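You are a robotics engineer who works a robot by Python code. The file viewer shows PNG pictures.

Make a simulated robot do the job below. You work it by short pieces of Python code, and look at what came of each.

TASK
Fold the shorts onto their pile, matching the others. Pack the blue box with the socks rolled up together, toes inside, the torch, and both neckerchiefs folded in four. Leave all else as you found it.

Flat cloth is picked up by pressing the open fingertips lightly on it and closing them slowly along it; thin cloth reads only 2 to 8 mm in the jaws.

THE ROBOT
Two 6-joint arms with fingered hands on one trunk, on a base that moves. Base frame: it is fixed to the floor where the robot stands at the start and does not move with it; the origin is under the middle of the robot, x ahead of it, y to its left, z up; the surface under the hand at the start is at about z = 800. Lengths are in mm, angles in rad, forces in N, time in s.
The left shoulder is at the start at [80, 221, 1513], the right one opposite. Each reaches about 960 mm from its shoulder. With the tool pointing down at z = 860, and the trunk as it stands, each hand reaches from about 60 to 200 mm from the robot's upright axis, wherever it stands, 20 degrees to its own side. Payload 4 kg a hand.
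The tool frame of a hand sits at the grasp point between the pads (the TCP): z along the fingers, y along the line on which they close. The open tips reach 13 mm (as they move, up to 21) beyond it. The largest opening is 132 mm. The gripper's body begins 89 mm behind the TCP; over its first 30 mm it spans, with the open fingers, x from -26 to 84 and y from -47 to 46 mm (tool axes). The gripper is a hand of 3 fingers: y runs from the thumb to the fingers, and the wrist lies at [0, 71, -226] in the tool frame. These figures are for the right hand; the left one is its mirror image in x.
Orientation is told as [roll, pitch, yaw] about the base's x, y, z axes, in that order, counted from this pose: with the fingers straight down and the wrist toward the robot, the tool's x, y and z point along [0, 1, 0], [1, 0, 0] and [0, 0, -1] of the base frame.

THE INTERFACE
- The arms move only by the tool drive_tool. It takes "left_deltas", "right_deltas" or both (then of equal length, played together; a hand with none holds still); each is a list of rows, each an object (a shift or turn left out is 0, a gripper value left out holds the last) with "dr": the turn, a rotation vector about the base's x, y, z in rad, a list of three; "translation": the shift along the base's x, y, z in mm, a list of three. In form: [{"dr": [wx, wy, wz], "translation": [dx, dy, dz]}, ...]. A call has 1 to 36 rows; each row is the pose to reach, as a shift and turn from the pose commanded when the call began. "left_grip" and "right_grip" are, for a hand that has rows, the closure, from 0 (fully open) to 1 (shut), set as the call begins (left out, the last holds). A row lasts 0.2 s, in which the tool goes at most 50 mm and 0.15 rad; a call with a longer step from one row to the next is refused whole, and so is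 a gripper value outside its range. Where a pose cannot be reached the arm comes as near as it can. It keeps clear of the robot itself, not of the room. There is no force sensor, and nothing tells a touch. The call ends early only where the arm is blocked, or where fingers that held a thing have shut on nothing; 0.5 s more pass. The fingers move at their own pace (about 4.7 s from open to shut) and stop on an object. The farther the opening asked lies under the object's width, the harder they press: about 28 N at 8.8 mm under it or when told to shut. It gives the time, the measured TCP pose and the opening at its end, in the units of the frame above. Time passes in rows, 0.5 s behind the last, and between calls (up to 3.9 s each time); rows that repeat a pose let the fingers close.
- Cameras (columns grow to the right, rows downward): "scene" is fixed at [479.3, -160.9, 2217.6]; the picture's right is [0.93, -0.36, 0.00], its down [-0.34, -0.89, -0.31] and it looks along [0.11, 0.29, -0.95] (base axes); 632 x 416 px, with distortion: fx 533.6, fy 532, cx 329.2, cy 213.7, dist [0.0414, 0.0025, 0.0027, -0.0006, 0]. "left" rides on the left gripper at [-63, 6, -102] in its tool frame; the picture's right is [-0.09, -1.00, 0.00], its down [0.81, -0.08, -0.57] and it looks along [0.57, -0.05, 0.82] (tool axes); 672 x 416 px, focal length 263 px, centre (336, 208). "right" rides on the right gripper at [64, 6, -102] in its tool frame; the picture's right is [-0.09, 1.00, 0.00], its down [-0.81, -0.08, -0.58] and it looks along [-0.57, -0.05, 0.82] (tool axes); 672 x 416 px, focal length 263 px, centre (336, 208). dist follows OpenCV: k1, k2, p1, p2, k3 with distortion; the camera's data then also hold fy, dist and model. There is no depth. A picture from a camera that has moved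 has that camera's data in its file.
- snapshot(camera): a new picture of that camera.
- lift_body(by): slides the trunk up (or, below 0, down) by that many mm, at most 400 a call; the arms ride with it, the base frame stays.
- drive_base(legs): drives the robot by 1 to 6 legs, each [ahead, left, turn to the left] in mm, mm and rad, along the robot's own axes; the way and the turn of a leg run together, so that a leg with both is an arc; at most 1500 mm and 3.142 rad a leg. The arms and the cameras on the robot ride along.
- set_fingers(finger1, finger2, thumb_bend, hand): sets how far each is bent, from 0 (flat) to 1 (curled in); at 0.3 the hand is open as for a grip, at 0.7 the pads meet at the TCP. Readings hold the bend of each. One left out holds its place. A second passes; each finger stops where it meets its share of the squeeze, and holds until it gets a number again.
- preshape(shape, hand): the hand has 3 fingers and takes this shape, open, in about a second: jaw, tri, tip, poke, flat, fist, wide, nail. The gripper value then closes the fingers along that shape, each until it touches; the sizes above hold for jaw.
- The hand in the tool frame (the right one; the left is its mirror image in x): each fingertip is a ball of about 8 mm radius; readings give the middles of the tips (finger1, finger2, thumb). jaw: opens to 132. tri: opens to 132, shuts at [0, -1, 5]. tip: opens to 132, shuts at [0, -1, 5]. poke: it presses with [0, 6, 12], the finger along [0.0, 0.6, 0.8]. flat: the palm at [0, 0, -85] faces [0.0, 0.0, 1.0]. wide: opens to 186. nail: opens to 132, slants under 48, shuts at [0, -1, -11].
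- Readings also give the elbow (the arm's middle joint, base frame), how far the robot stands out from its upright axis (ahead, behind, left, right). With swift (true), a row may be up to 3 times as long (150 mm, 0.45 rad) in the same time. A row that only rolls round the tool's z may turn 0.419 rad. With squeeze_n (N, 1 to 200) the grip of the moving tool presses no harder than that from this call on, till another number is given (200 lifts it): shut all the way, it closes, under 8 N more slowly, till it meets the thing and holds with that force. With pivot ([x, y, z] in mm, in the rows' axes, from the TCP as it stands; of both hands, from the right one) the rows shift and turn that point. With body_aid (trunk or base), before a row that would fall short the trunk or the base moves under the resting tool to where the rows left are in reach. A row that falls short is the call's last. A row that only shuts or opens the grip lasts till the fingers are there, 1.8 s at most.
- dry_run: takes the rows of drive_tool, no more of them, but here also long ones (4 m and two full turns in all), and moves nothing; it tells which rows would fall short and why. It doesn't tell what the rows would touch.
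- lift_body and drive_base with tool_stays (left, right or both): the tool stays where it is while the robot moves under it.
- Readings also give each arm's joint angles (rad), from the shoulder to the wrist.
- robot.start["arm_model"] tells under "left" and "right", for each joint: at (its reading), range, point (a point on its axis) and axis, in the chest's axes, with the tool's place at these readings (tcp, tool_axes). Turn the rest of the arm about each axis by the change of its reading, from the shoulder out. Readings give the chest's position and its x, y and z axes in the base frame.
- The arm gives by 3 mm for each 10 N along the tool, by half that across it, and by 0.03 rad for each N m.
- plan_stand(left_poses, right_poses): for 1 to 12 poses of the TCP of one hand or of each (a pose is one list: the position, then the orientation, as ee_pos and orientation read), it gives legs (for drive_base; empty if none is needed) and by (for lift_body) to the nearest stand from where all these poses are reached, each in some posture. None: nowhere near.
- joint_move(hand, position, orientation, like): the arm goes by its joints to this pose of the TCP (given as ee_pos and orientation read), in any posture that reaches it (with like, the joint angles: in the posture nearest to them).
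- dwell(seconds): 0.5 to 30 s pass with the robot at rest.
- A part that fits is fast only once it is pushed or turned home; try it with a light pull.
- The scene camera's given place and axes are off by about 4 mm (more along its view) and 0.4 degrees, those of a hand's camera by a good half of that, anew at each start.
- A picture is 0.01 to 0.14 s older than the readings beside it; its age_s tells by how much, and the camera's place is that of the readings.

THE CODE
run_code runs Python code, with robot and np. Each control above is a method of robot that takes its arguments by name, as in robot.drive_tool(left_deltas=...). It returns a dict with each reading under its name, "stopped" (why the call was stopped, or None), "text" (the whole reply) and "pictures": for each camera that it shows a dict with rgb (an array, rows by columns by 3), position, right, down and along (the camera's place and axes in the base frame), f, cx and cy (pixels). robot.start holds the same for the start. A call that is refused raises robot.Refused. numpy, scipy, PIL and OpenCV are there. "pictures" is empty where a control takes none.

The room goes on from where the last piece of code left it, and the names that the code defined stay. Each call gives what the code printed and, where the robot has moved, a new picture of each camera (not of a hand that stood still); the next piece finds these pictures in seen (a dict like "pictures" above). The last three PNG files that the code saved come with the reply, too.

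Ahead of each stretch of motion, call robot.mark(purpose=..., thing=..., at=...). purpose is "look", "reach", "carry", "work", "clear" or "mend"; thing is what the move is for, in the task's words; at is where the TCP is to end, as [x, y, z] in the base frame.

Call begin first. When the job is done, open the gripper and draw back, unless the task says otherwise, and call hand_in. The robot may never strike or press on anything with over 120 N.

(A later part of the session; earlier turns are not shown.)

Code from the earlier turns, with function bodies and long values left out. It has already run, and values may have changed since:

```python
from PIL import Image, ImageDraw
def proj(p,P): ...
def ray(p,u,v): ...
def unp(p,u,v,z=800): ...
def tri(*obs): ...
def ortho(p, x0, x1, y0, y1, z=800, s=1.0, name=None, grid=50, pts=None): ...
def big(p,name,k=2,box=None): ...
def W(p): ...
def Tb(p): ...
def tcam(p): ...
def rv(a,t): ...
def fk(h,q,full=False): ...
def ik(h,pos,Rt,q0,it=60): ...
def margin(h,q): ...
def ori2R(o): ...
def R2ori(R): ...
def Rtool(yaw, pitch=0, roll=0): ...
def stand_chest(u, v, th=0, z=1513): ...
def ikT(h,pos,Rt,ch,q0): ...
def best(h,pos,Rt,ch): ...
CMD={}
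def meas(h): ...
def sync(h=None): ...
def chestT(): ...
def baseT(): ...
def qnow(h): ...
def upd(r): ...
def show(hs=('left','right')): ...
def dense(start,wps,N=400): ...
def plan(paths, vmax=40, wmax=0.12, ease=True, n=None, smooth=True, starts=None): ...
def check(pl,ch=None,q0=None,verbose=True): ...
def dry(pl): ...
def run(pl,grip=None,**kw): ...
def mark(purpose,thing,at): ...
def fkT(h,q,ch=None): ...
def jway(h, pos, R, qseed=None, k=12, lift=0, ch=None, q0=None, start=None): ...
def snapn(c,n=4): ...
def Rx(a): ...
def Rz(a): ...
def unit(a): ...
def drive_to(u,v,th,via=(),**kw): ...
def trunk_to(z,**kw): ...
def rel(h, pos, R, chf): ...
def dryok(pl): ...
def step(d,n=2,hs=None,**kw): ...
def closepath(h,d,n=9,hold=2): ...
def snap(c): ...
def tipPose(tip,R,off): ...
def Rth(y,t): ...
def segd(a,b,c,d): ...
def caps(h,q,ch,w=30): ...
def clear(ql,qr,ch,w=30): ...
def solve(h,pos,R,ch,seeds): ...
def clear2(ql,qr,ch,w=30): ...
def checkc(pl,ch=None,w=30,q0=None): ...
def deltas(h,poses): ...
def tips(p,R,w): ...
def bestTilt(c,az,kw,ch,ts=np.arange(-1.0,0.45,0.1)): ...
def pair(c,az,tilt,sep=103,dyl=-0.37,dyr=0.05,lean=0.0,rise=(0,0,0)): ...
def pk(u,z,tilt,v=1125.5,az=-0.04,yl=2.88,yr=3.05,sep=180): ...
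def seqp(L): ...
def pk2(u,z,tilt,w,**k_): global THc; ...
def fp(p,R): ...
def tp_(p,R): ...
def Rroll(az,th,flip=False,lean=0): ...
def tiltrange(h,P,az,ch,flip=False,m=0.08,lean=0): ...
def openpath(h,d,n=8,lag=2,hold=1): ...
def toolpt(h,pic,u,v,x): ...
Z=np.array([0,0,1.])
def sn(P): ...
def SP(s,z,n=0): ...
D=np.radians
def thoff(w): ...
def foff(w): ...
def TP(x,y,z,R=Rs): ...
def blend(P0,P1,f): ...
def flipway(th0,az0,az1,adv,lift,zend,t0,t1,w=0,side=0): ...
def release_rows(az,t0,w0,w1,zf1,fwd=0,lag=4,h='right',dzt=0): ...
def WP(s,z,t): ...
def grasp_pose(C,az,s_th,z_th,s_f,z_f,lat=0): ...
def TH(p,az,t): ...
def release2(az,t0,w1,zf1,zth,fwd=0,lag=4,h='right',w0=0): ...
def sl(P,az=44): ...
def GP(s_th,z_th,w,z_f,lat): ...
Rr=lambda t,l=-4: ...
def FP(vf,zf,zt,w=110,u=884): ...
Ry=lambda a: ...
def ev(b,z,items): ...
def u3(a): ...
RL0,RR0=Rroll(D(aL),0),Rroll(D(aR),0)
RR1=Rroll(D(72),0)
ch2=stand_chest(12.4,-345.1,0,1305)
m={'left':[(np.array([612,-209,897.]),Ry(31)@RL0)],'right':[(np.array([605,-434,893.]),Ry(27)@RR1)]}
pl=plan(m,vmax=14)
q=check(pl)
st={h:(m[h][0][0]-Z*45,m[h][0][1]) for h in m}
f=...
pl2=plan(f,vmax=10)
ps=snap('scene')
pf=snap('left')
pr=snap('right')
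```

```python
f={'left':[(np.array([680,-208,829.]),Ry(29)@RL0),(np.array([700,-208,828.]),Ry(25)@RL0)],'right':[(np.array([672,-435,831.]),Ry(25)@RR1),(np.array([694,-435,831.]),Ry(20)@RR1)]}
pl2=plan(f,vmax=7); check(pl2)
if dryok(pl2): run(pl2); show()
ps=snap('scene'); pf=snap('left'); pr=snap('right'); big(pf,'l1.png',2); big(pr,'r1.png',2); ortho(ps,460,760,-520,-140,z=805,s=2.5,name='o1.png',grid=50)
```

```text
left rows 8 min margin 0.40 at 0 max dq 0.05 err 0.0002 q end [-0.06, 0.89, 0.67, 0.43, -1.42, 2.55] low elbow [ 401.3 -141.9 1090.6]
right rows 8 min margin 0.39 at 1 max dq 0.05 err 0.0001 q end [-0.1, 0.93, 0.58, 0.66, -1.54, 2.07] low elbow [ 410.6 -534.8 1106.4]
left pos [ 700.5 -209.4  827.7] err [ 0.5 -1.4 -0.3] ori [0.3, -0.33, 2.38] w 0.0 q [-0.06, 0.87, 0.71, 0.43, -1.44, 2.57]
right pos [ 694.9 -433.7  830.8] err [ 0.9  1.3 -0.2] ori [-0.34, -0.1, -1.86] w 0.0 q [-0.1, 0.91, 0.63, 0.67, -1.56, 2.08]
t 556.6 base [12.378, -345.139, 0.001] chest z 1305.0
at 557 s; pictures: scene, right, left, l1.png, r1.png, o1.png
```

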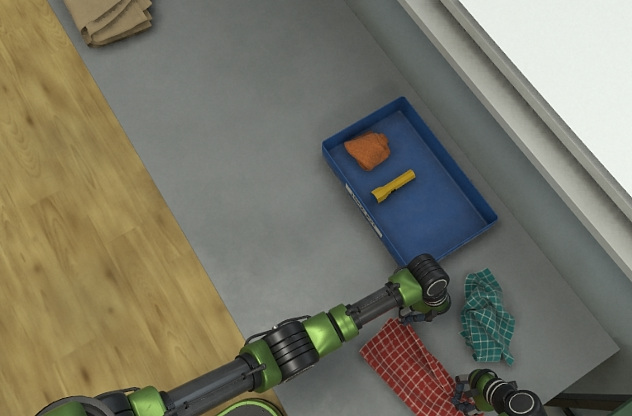

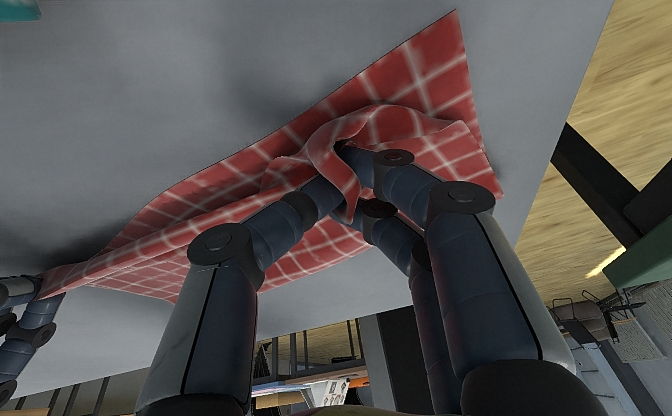

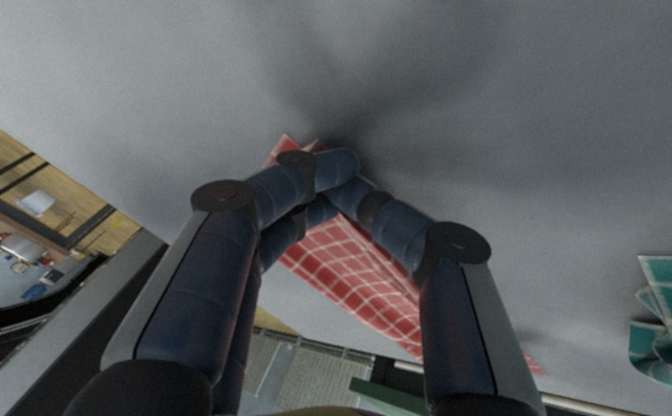

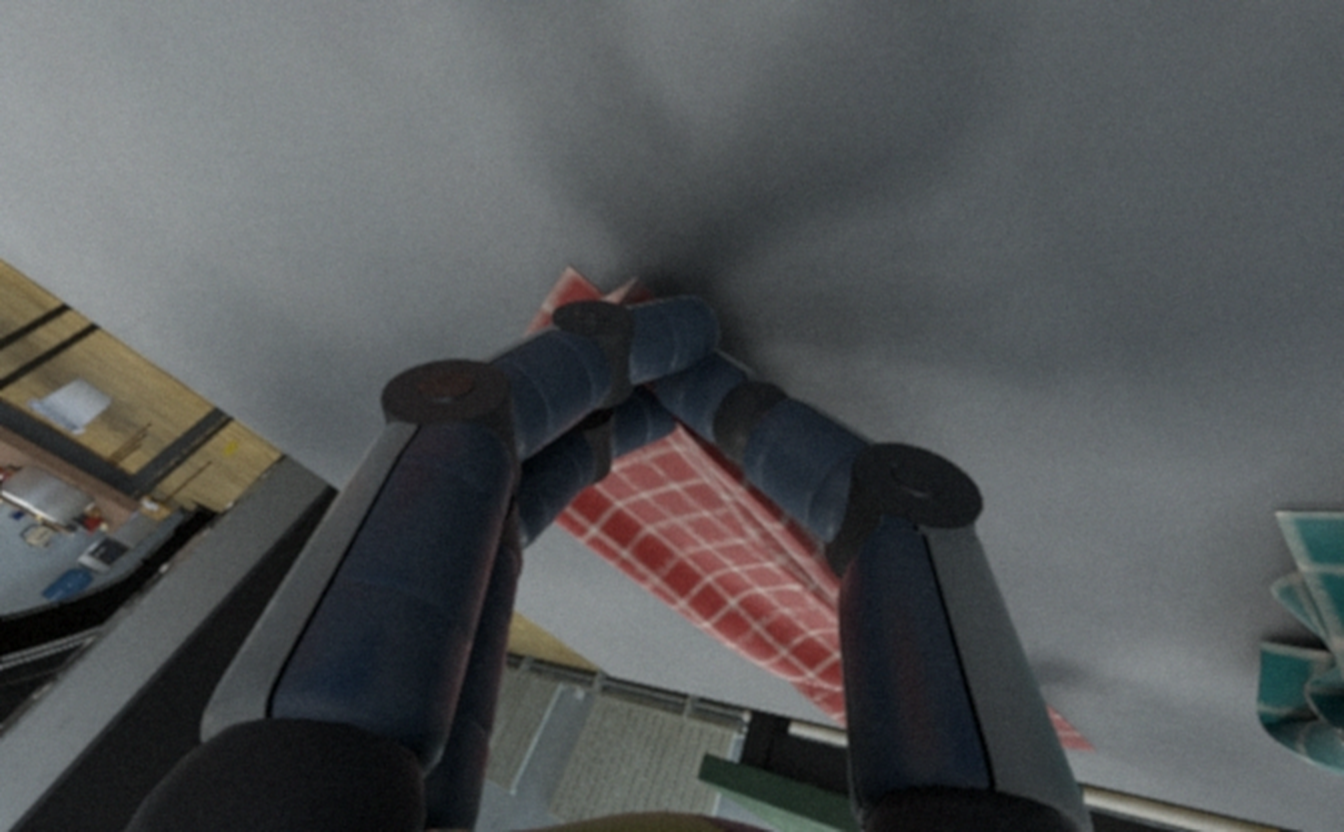

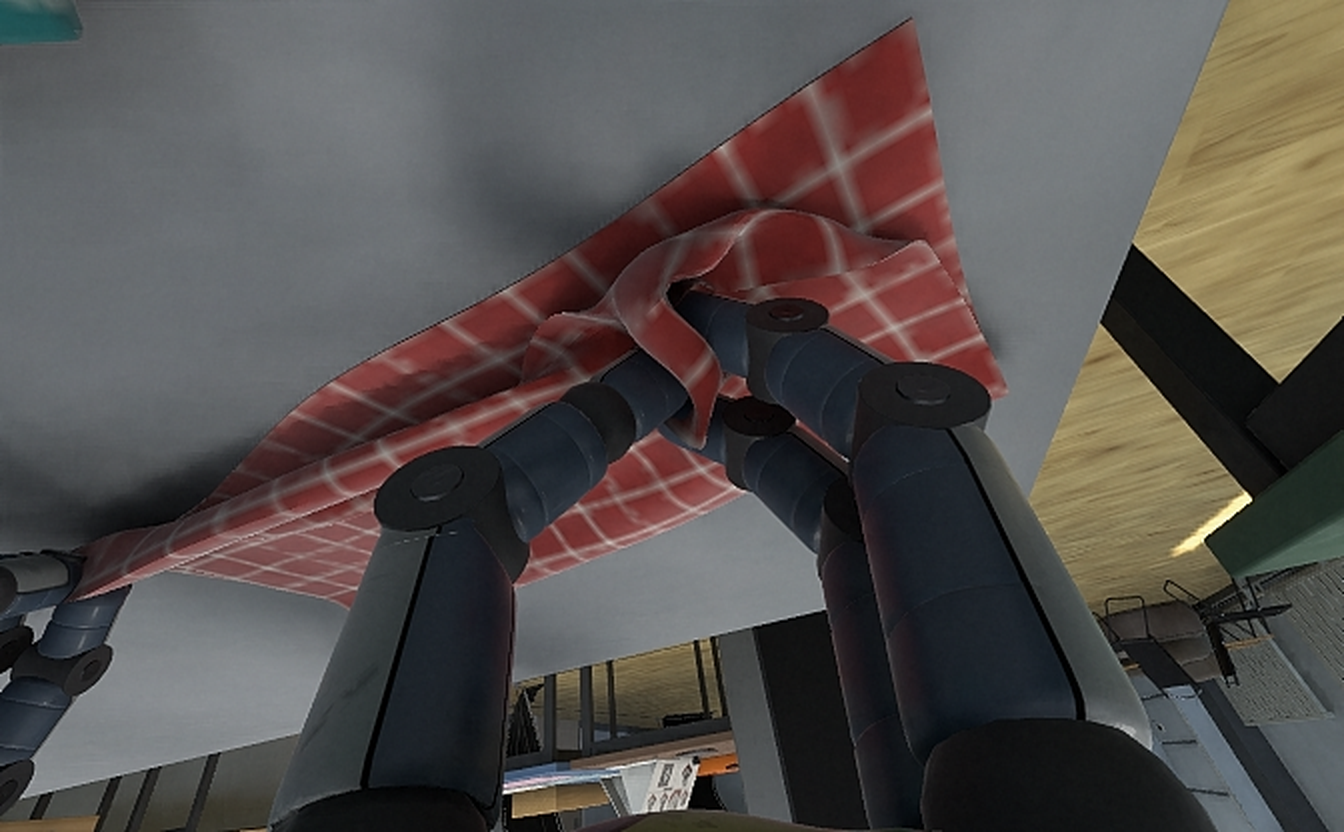

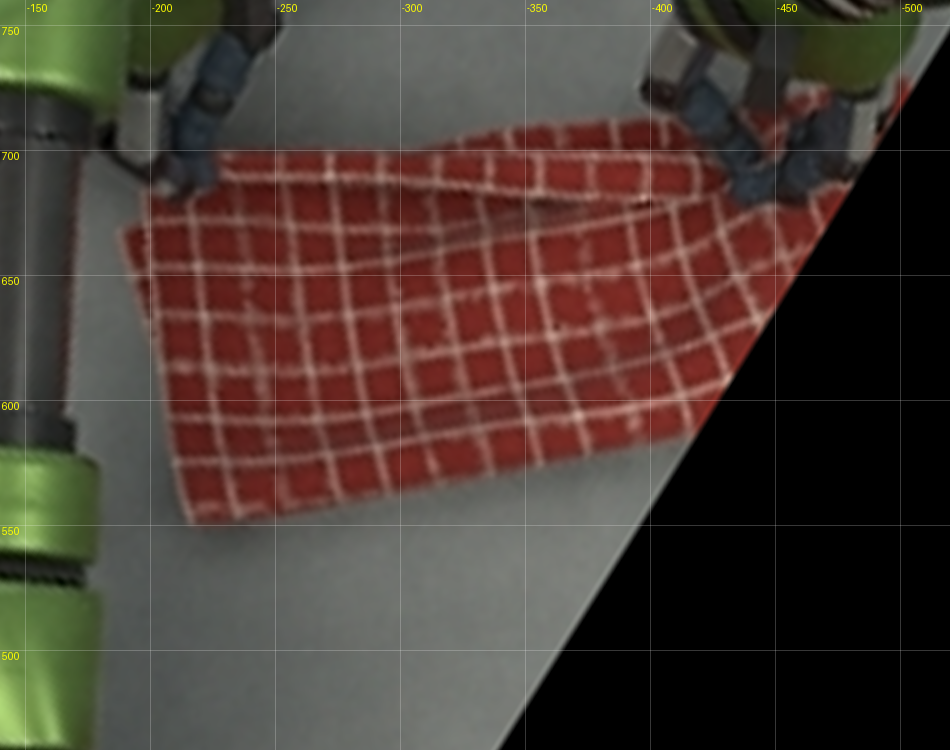

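```python
print('fold right end',np.round(unp(pr,1005/2,392/2,804)),'FR',np.round(unp(pr,913/2,18/2,802)))
for b in [(12.4,-345.1,0)]:
  for z in (1305,1380,1440,1500):
    ch=stand_chest(*b,z); print(z)
    for azl,azr in [(-170,190),(-150,170),(-25,28),(-35,35)]:
        print('  ',azl,azr,[(round(best('left',np.array(pl__,float),Ry(l)@Rroll(D(azl),0),ch)[0],2),round(best('right',np.array(pr__,float),Ry(l)@Rroll(D(azr),0),ch)[0],2)) for pl__,pr__,l in [((585,-232,812),(640,-498,812),0),((585,-232,860),(640,-498,860),0),((620,-232,1000),(620,-498,1000),-20),((500,-232,820),(500,-498,820),-15)]])
```

```text
fold right end [ 599. -528.  804.] FR [ 733. -499.  802.]
1305
   -170 190 [(-0.42, -0.34), (-0.53, -0.48), (-0.63, -0.69), (-0.38, -0.46)]
   -150 170 [(-0.3, -0.32), (-0.41, -0.45), (-0.48, -0.66), (-0.25, -0.41)]
   -25 28 [(0.1, 0.27), (0.08, 0.24), (0.11, 0.23), (0.08, 0.3)]
   -35 35 [(0.29, 0.4), (0.25, 0.36), (0.28, 0.34), (0.31, 0.4)]
1380
   -170 190 [(-0.21, -0.07), (-0.34, -0.26), (-0.46, -0.52), (-0.18, -0.24)]
   -150 170 [(-0.11, -0.06), (-0.24, -0.24), (-0.34, -0.49), (-0.06, -0.21)]
   -25 28 [(0.15, 0.34), (0.12, 0.29), (0.14, 0.28), (0.1, 0.37)]
   -35 35 [(0.36, 0.48), (0.32, 0.43), (0.33, 0.42), (0.38, 0.55)]
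1440
   -170 190 [(0.01, -9), (-0.17, -0.0), (-0.32, -0.38), (-0.01, -0.07)]
   -150 170 [(0.07, -9), (-0.08, 0.0), (-0.21, -0.35), (0.1, -0.04)]
   -25 28 [(0.19, 0.41), (0.15, 0.35), (0.16, 0.33), (0.12, 0.45)]
   -35 35 [(0.43, 0.57), (0.37, 0.5), (0.38, 0.48), (0.46, 0.66)]
1500
   -170 190 [(-9, -9), (0.06, -9), (-0.17, -0.22), (0.17, 0.11)]
   -150 170 [(-9, -9), (0.12, -9), (-0.06, -0.19), (0.26, 0.14)]
   -25 28 [(0.24, 0.51), (0.2, 0.42), (0.19, 0.39), (0.17, 0.58)]
   -35 35 [(0.52, 0.69), (0.44, 0.59), (0.44, 0.55), (0.57, 0.8)]
at 557 s; pictures: none, as the robot has not moved
```

```python
pL,RL=CMD['left']; pR,RR=CMD['right']
mark('clear','red neckerchief',pL+Z*75)
n=9
rows={'left':[(pL+np.array([3,1,5.])*min(1,max(0,(i-3)/5)),RL) for i in range(n)],'right':[(pR+np.array([2,-10,5.])*min(1,max(0,(i-3)/5)),RR) for i in range(n)]}
run(rows,grip={'left':1-60/132,'right':1-60/132}); show()
pr=snap('right'); pf=snap('left'); Image.fromarray(np.vstack([pf['rgb'],pr['rgb']])).save('a.png')
ps=snap('scene'); ortho(ps,460,760,-520,-140,z=805,s=2.5,name='o1.png',grid=50)
```

```text
left pos [ 703.4 -204.7  833.1] err [0.4 2.3 0.1] ori [0.29, -0.33, 2.38] w 59.7 q [-0.05, 0.87, 0.72, 0.43, -1.45, 2.56]
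right pos [ 695.2 -446.4  835. ] err [-0.8 -1.4 -1. ] ori [-0.33, -0.11, -1.87] w 59.9 q [-0.08, 0.89, 0.67, 0.66, -1.59, 2.08]
t 560.5 base [12.378, -345.139, 0.001] chest z 1305.0
at 561 s; pictures: scene, right, left, a.png, o1.png
```

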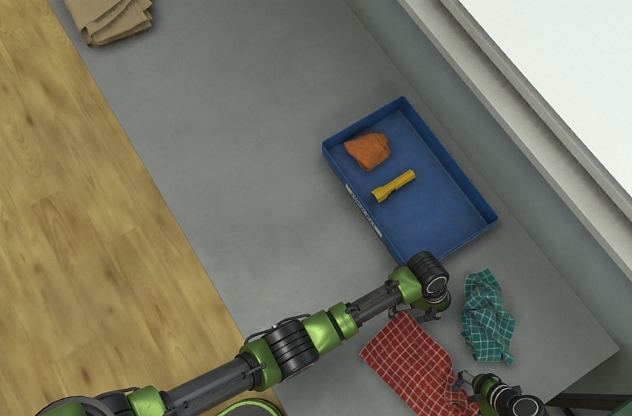

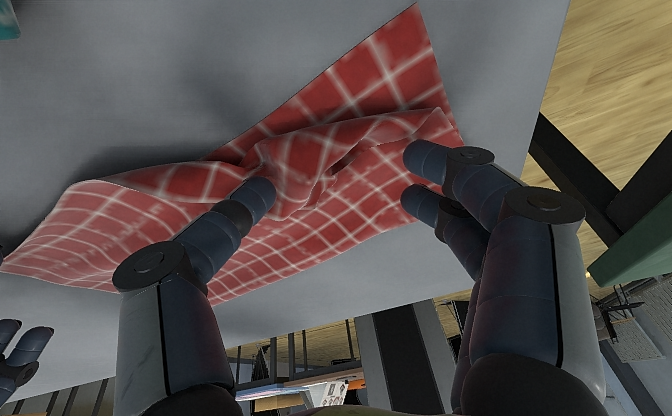

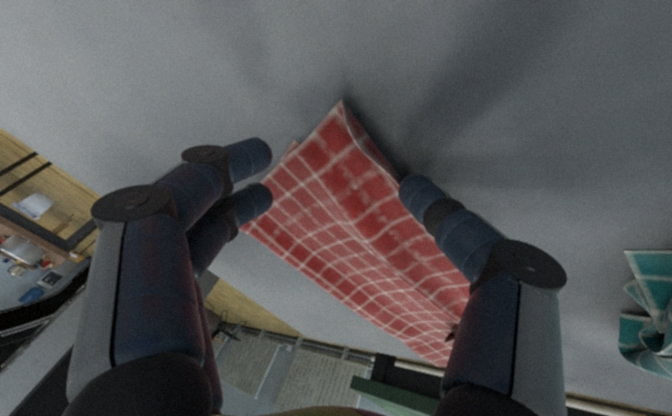

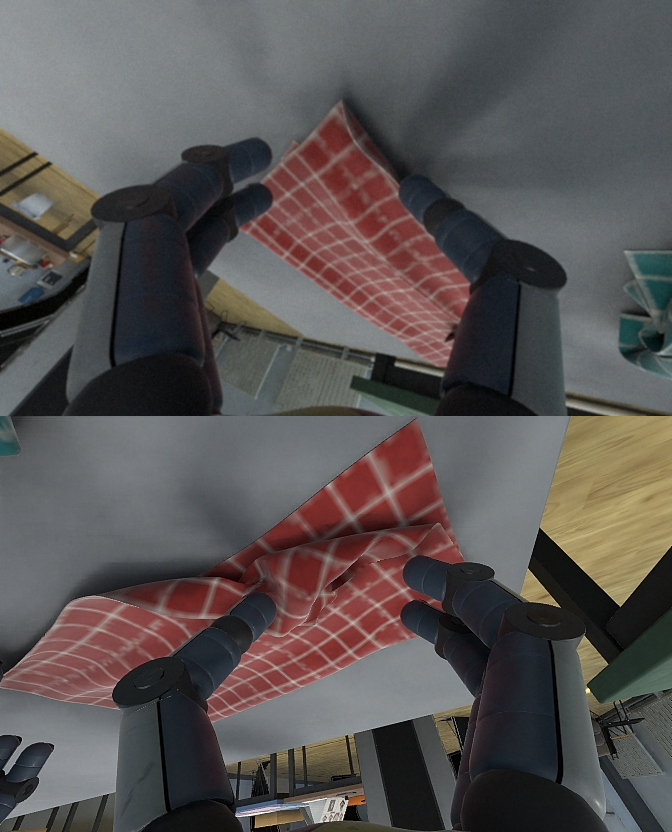

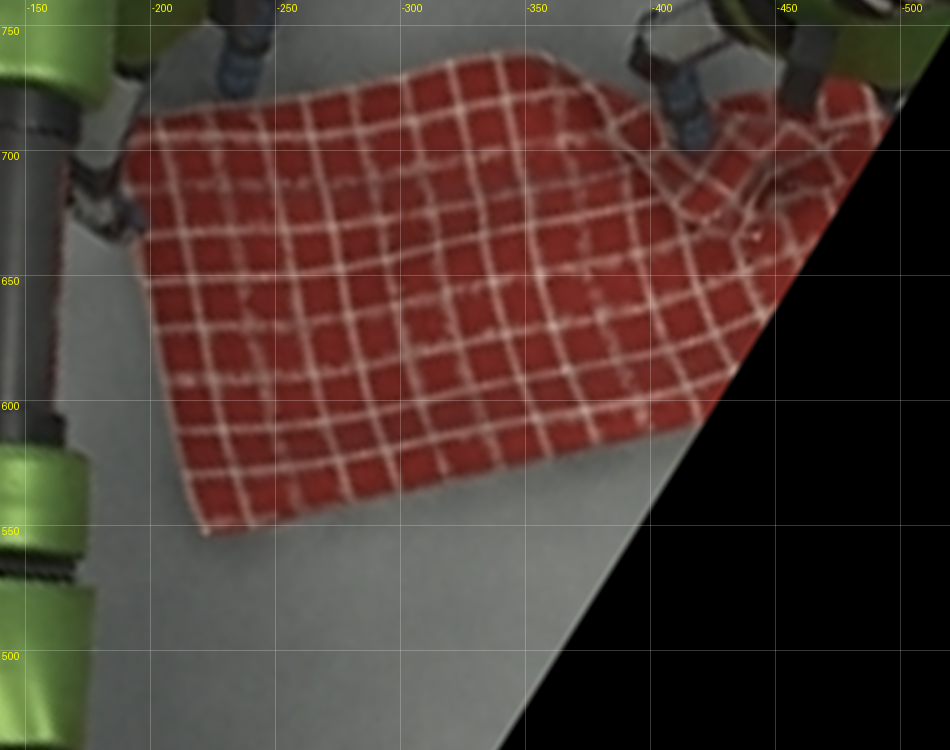

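```python
trunk_to(1365); snap('scene'); sync()
pL,RL=CMD['left']; pR,RR=CMD['right']
pl=plan({'left':[(np.array([620,-270,885.]),Rroll(D(-55),0))],'right':[(np.array([668,-445,885.]),Rroll(D(72),0))]},vmax=25); check(pl); checkc(pl)
mark('mend','red neckerchief (folded-back corner)',[655,-415,815]); run(pl); show()
ps=snap('scene'); pf=snap('left'); pr=snap('right'); big(pr,'r1.png',2); big(pf,'l1.png',2); ortho(pr,580,780,-560,-340,z=812,s=4,name='o1.png',grid=20)
```

```text
left rows 6 min margin 0.45 at 0 max dq 0.23 err 0.0001 q end [-0.18, 0.34, 1.59, 0.48, -1.42, 2.41] low elbow [ 251.5 -152.8 1024.6]
right rows 6 min margin 0.42 at 1 max dq 0.18 err 0.0002 q end [-0.1, 0.51, 1.33, 0.63, -1.53, 2.06] low elbow [ 307.8 -544.9 1056.5]
clear (65, 'th1', 'th1', 5)
left pos [ 618.5 -269.3  885.9] err [-1.5  0.7  0.9] ori [0.0, -0.0, 2.18] w 59.7 q [-0.18, 0.33, 1.61, 0.47, -1.43, 2.42]
right pos [ 668.  -445.3  885.6] err [ 0.  -0.3  0.6] ori [0.0, 0.0, -1.89] w 59.9 q [-0.1, 0.5, 1.35, 0.63, -1.53, 2.06]
t 564.3 base [12.378, -345.139, 0.001] chest z 1364.9
at 564 s; pictures: scene, right, left, r1.png, l1.png, o1.png
```

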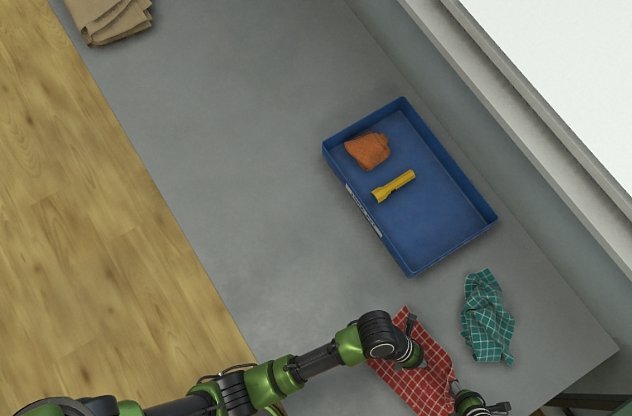

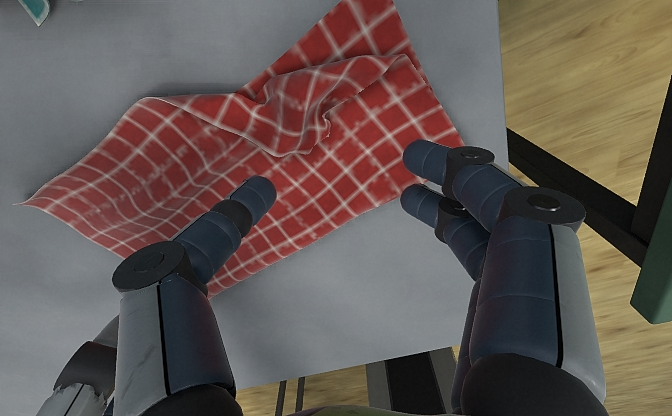

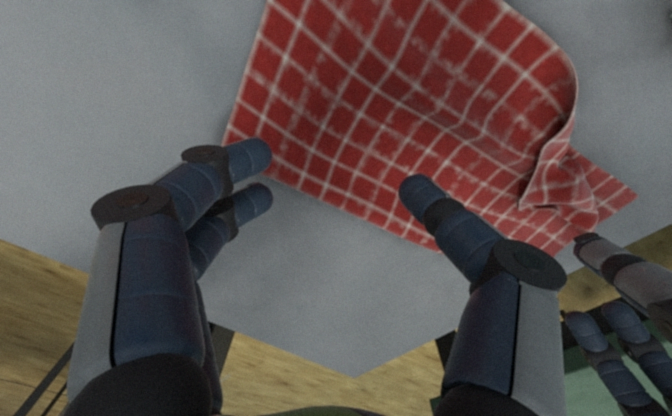

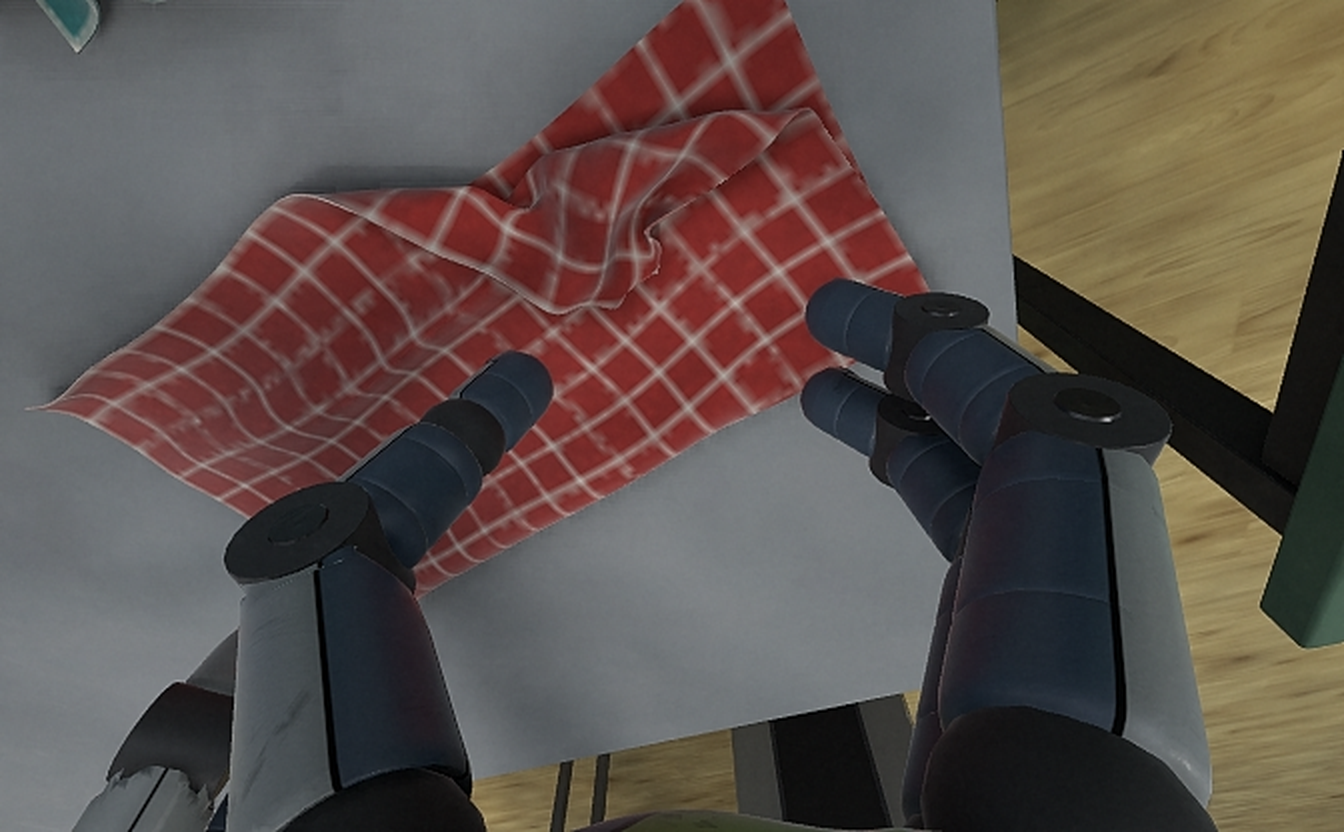

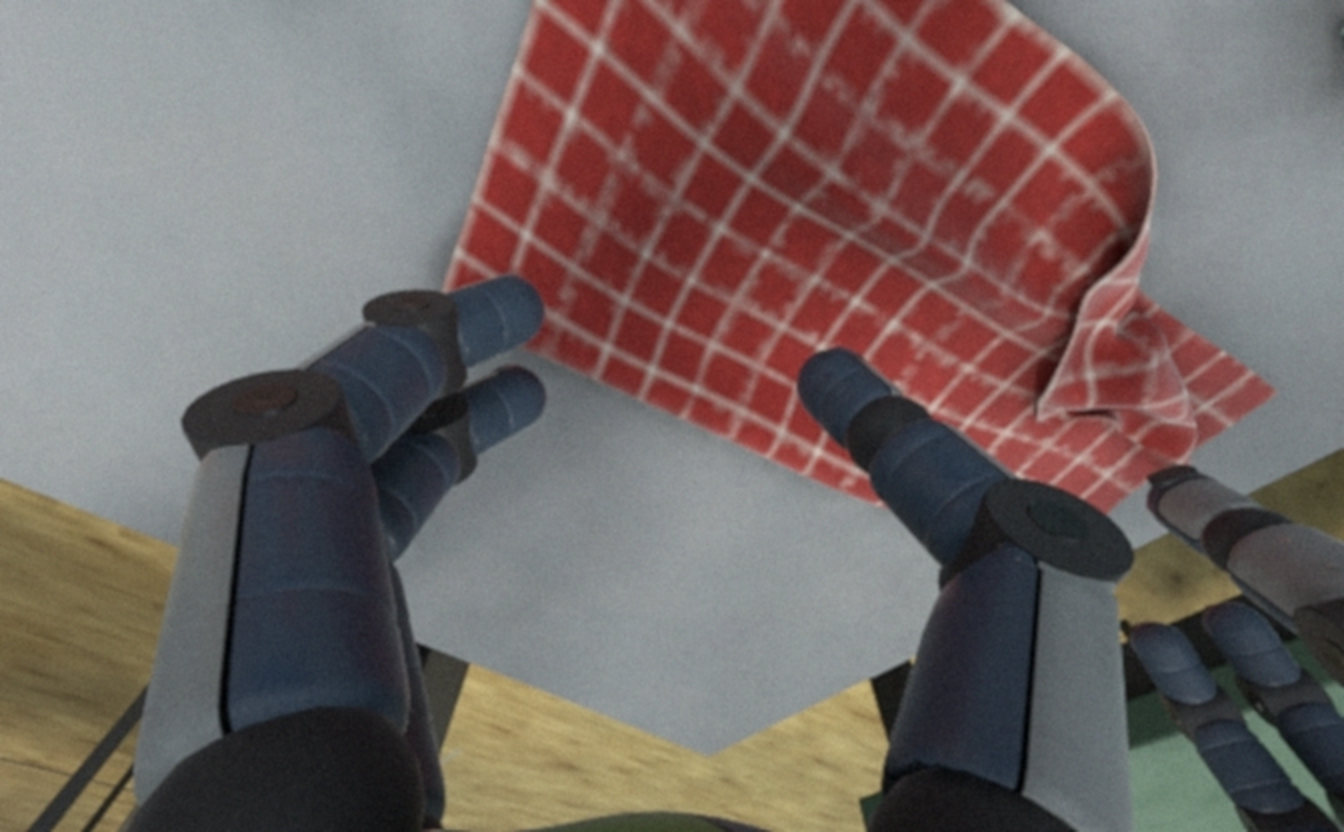

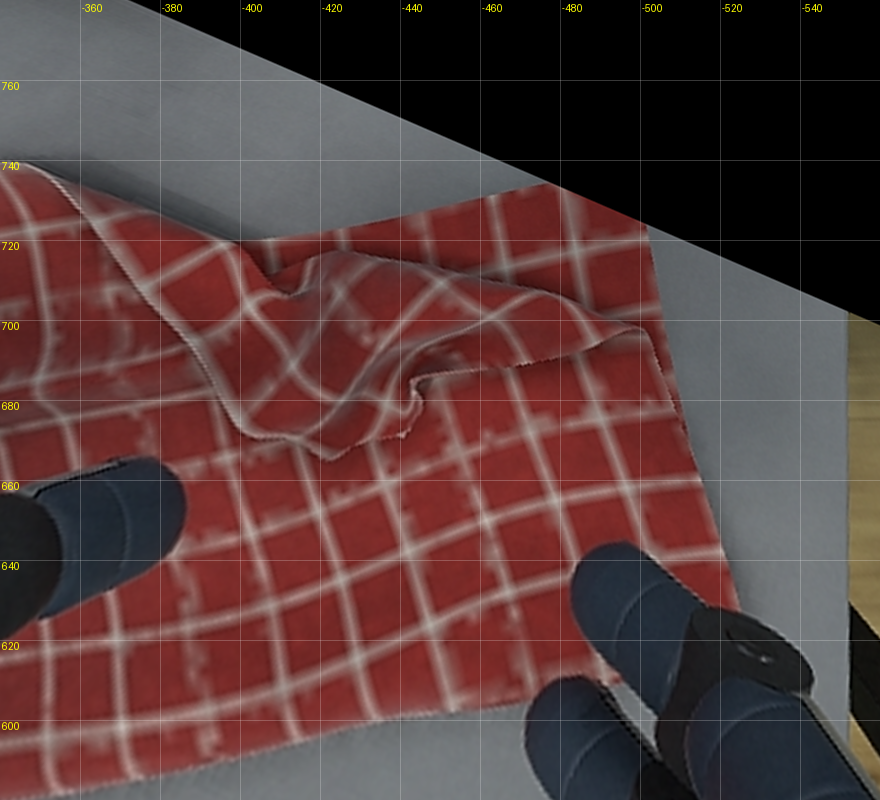

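```python
Rs=Rroll(D(74),D(12),lean=D(-10))
T=lambda p: tipPose(np.array(p,float),Rs,thoff(60))
Lpin=(np.array([603,-280,816.]),Rroll(D(-62),0))
pl=plan({'left':[(Lpin[0]+Z*14,Lpin[1]),Lpin],'right':[T((648,-414,842)),T((648,-416,818))]},vmax=18); check(pl); checkc(pl)
st={h:pl[h][-1] for h in pl}
pl2=plan({'right':[T((676,-428,818)),T((706,-441,830)),T((736,-454,834)),T((764,-468,824))]},vmax=12,starts=st); check(pl2)
print([np.round(t) for t in tips(*pl2['right'][0],60)])
run(pl); run(pl2); show()
ps=snap('scene'); pf=snap('left'); pr=snap('right'); big(pr,'r1.png',2); big(pf,'l1.png',2); ortho(ps,500,830,-540,-160,z=808,s=2.5,name='o1.png',grid=50)
```

```text
left rows 7 min margin 0.60 at 0 max dq 0.05 err 0.0000 q end [-0.19, 0.29, 1.46, 0.54, -1.31, 2.23] low elbow [ 232.9 -151.8 1017.2]
right rows 7 min margin 0.48 at 1 max dq 0.08 err 0.0002 q end [-0.2, 0.37, 1.41, 0.37, -1.42, 1.98] low elbow [ 257.5 -531.6 1028.8]
clear (46, 'th1', 'th1', 4)
right rows 13 min margin 0.59 at 0 max dq 0.26 err 0.0000 q end [-0.08, 0.73, 0.82, 0.43, -1.26, 1.78] low elbow [ 261.3 -531.7 1030.7]
[array([ 643., -493.,  835.]), array([ 620., -487.,  831.]), array([ 652., -418.,  818.])]
left pos [ 602.7 -279.5  816.4] err [-0.3  0.5  0.4] ori [0.0, -0.0, 2.06] w 59.7 q [-0.2, 0.28, 1.48, 0.54, -1.32, 2.24]
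right pos [ 752.7 -503.7  836.8] err [-0.4 -0.4  0.6] ori [0.17, -0.21, -1.85] w 59.9 q [-0.08, 0.71, 0.88, 0.42, -1.28, 1.8]
t 569.9 base [12.378, -345.139, 0.001] chest z 1364.9
at 570 s; pictures: scene, right, left, r1.png, l1.png, o1.png
```

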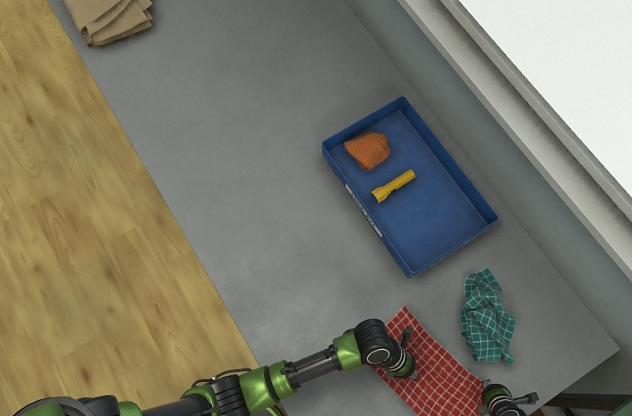

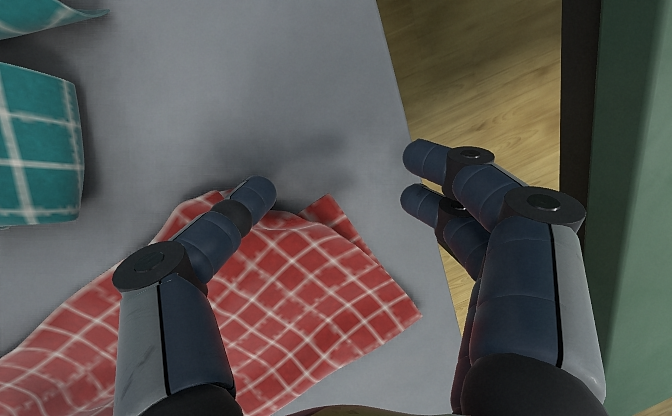

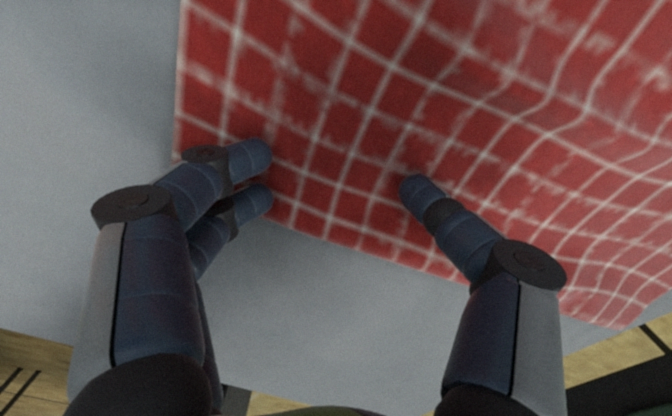

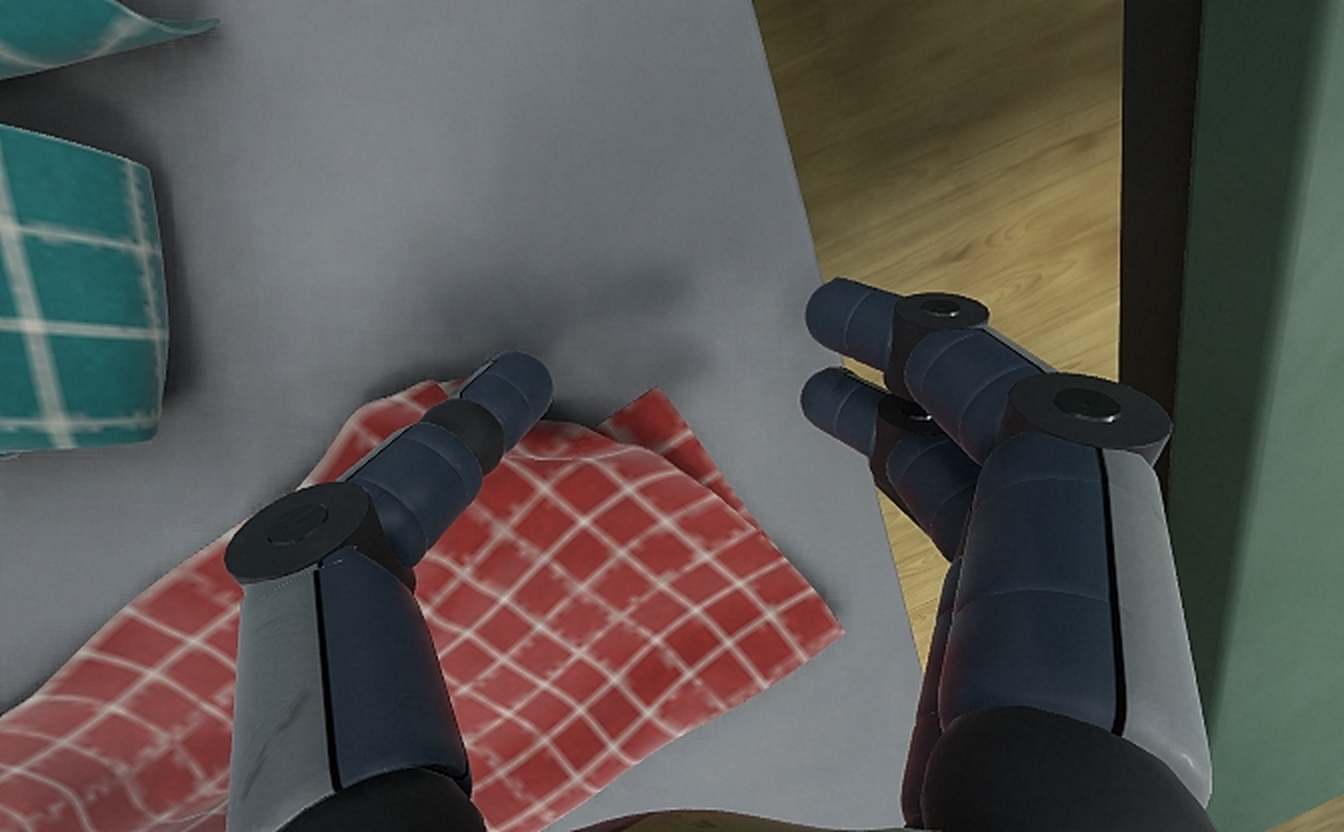

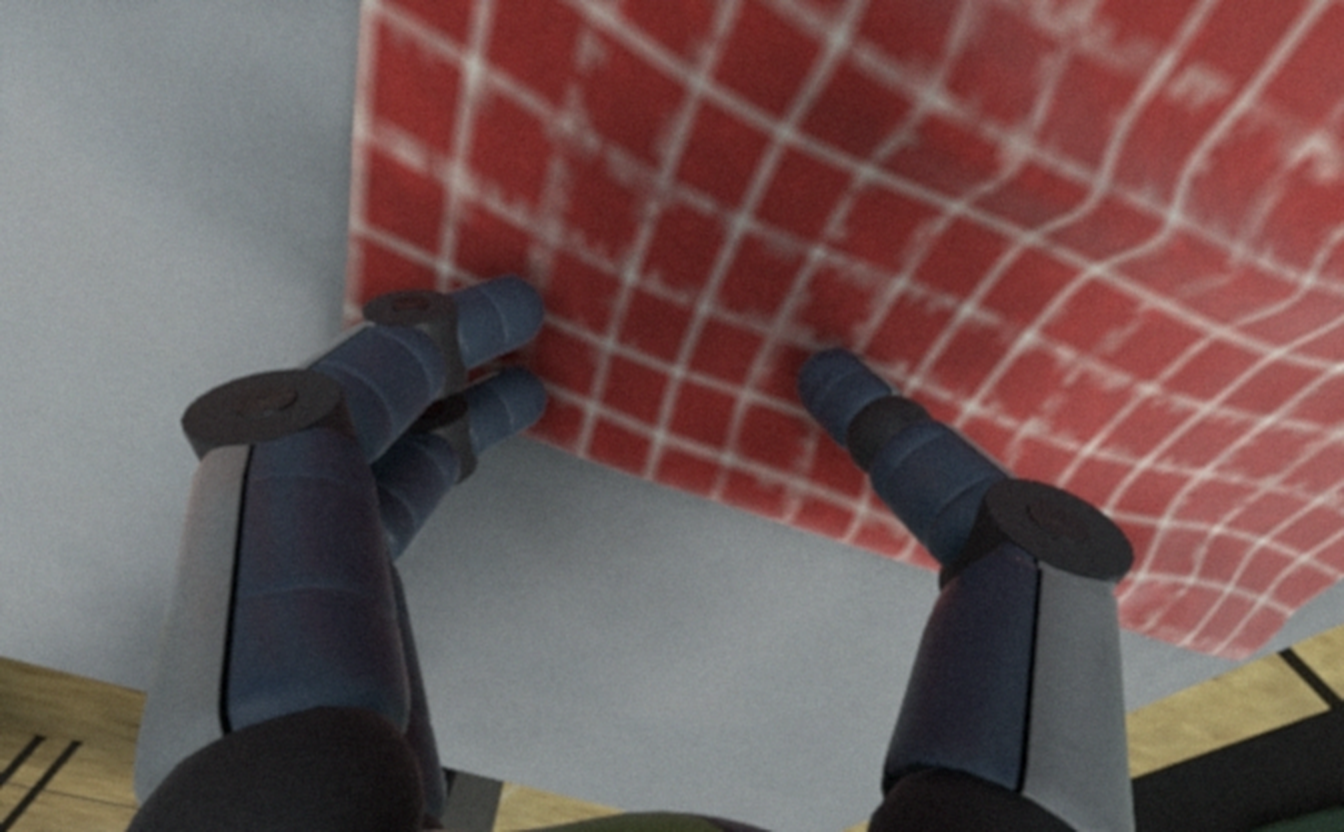

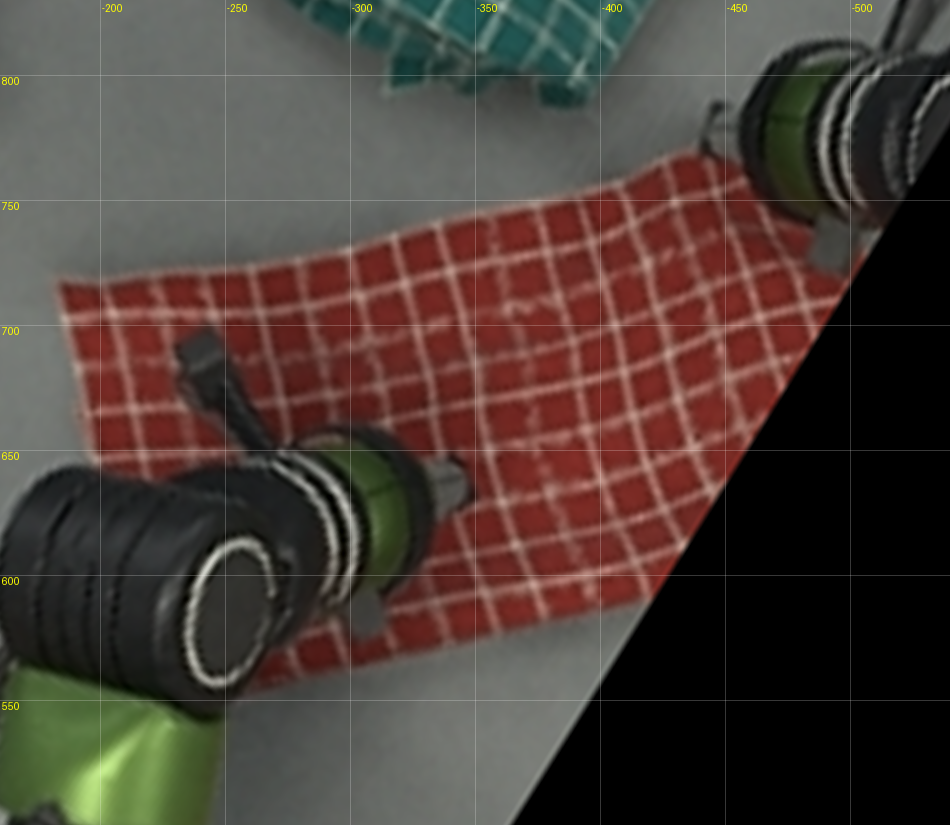

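```python
for b in [(190,-150,0),(150,-150,0)]:
  for z in (1365,1420):
    print(b,z)
    for h,az in (('left',-180),('right',180),('left',-90)):
        if abs(az)==180: it=[(h,(1000,-20,1020),Rroll(D(az),D(30))),(h,(985,-20,925),Rroll(D(az),D(30))),(h,(900,-20,830),Rroll(D(az),D(35))),(h,(880,-20,828),Rroll(D(az),D(10))),(h,(860,-20,930),Rroll(D(az),D(20)))]
        else: it=[(h,(890,-90,1020),Rroll(D(az),D(0))),(h,(890,-90,925),Rroll(D(az),D(-15))),(h,(890,-5,830),Rroll(D(az),D(-35))),(h,(890,20,828),Rroll(D(az),D(-8)))]
        print('  ',h,az,ev(b,z,it))
```

```text
(190, -150, 0) 1365
   left -180 [0.02, 0.2, 0.25, 0.08, -0.26]
   right 180 [-9, -9, -9, -9, 0.08]
   left -90 [0.19, 0.39, -9, 0.45]
(190, -150, 0) 1420
   left -180 [0.16, 0.38, 0.42, -9, -0.12]
   right 180 [-9, -9, -9, -9, 0.26]
   left -90 [0.29, 0.48, -9, -9]
(150, -150, 0) 1365
   left -180 [-9, -9, 0.35, -9, -0.17]
   right 180 [-9, -9, -9, -9, -9]
   left -90 [0.28, 0.47, -9, -9]
(150, -150, 0) 1420
   left -180 [-9, -9, 0.56, -9, -0.02]
   right 180 [-9, -9, -9, -9, -9]
   left -90 [0.38, 0.18, -9, -9]
at 570 s; pictures: none, as the robot has not moved
```

```python
pL,RL=CMD['left']; pR,RR=CMD['right']
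Cm=np.array([650.,-354,0]); Rm=Rroll(D(-79),0)
pl=plan({'left':[(pL+np.array([3,-2,25.]),RL),(Cm+Z*865,Rm)],'right':[(pR+np.array([0,-5,45.]),RR),(np.array([690,-590,955.]),Rroll(D(55),0))]},vmax=24); check(pl); checkc(pl)
mark('reach','red neckerchief (middle line)',Cm+Z*813.5); run(pl,grip={'left':1-90/132}); show()
ps=snap('scene'); pf=snap('left'); pr=snap('right'); big(pf,'l1.png',2); ortho(pf,520,800,-550,-160,z=806,s=2.5,name='o1.png',grid=50); big(pr,'r1.png',2)
```

```text
left rows 10 min margin 0.57 at 6 max dq 0.06 err 0.0001 q end [-0.29, 0.54, 1.22, 0.62, -1.42, 2.06] low elbow [ 233.4 -151.9 1017.3]
right rows 10 min margin 0.38 at 9 max dq 0.08 err 0.0000 q end [0.15, 0.58, 1.42, 0.61, -1.63, 2.19] low elbow [ 326.1 -600.3 1072.5]
clear (141, 'th1', 'hand', 0)
left pos [ 649.6 -354.3  866. ] err [-0.4 -0.3  1. ] ori [-0.0, -0.0, 1.76] w 89.8 q [-0.29, 0.52, 1.26, 0.61, -1.44, 2.08]
right pos [ 689.8 -590.7  956.1] err [-0.2 -0.7  1.1] ori [0.0, 0.0, -2.19] w 59.9 q [0.15, 0.57, 1.45, 0.61, -1.64, 2.2]
t 572.4 base [12.378, -345.139, 0.001] chest z 1364.9
at 572 s; pictures: scene, right, left, l1.png, o1.png, r1.png
```

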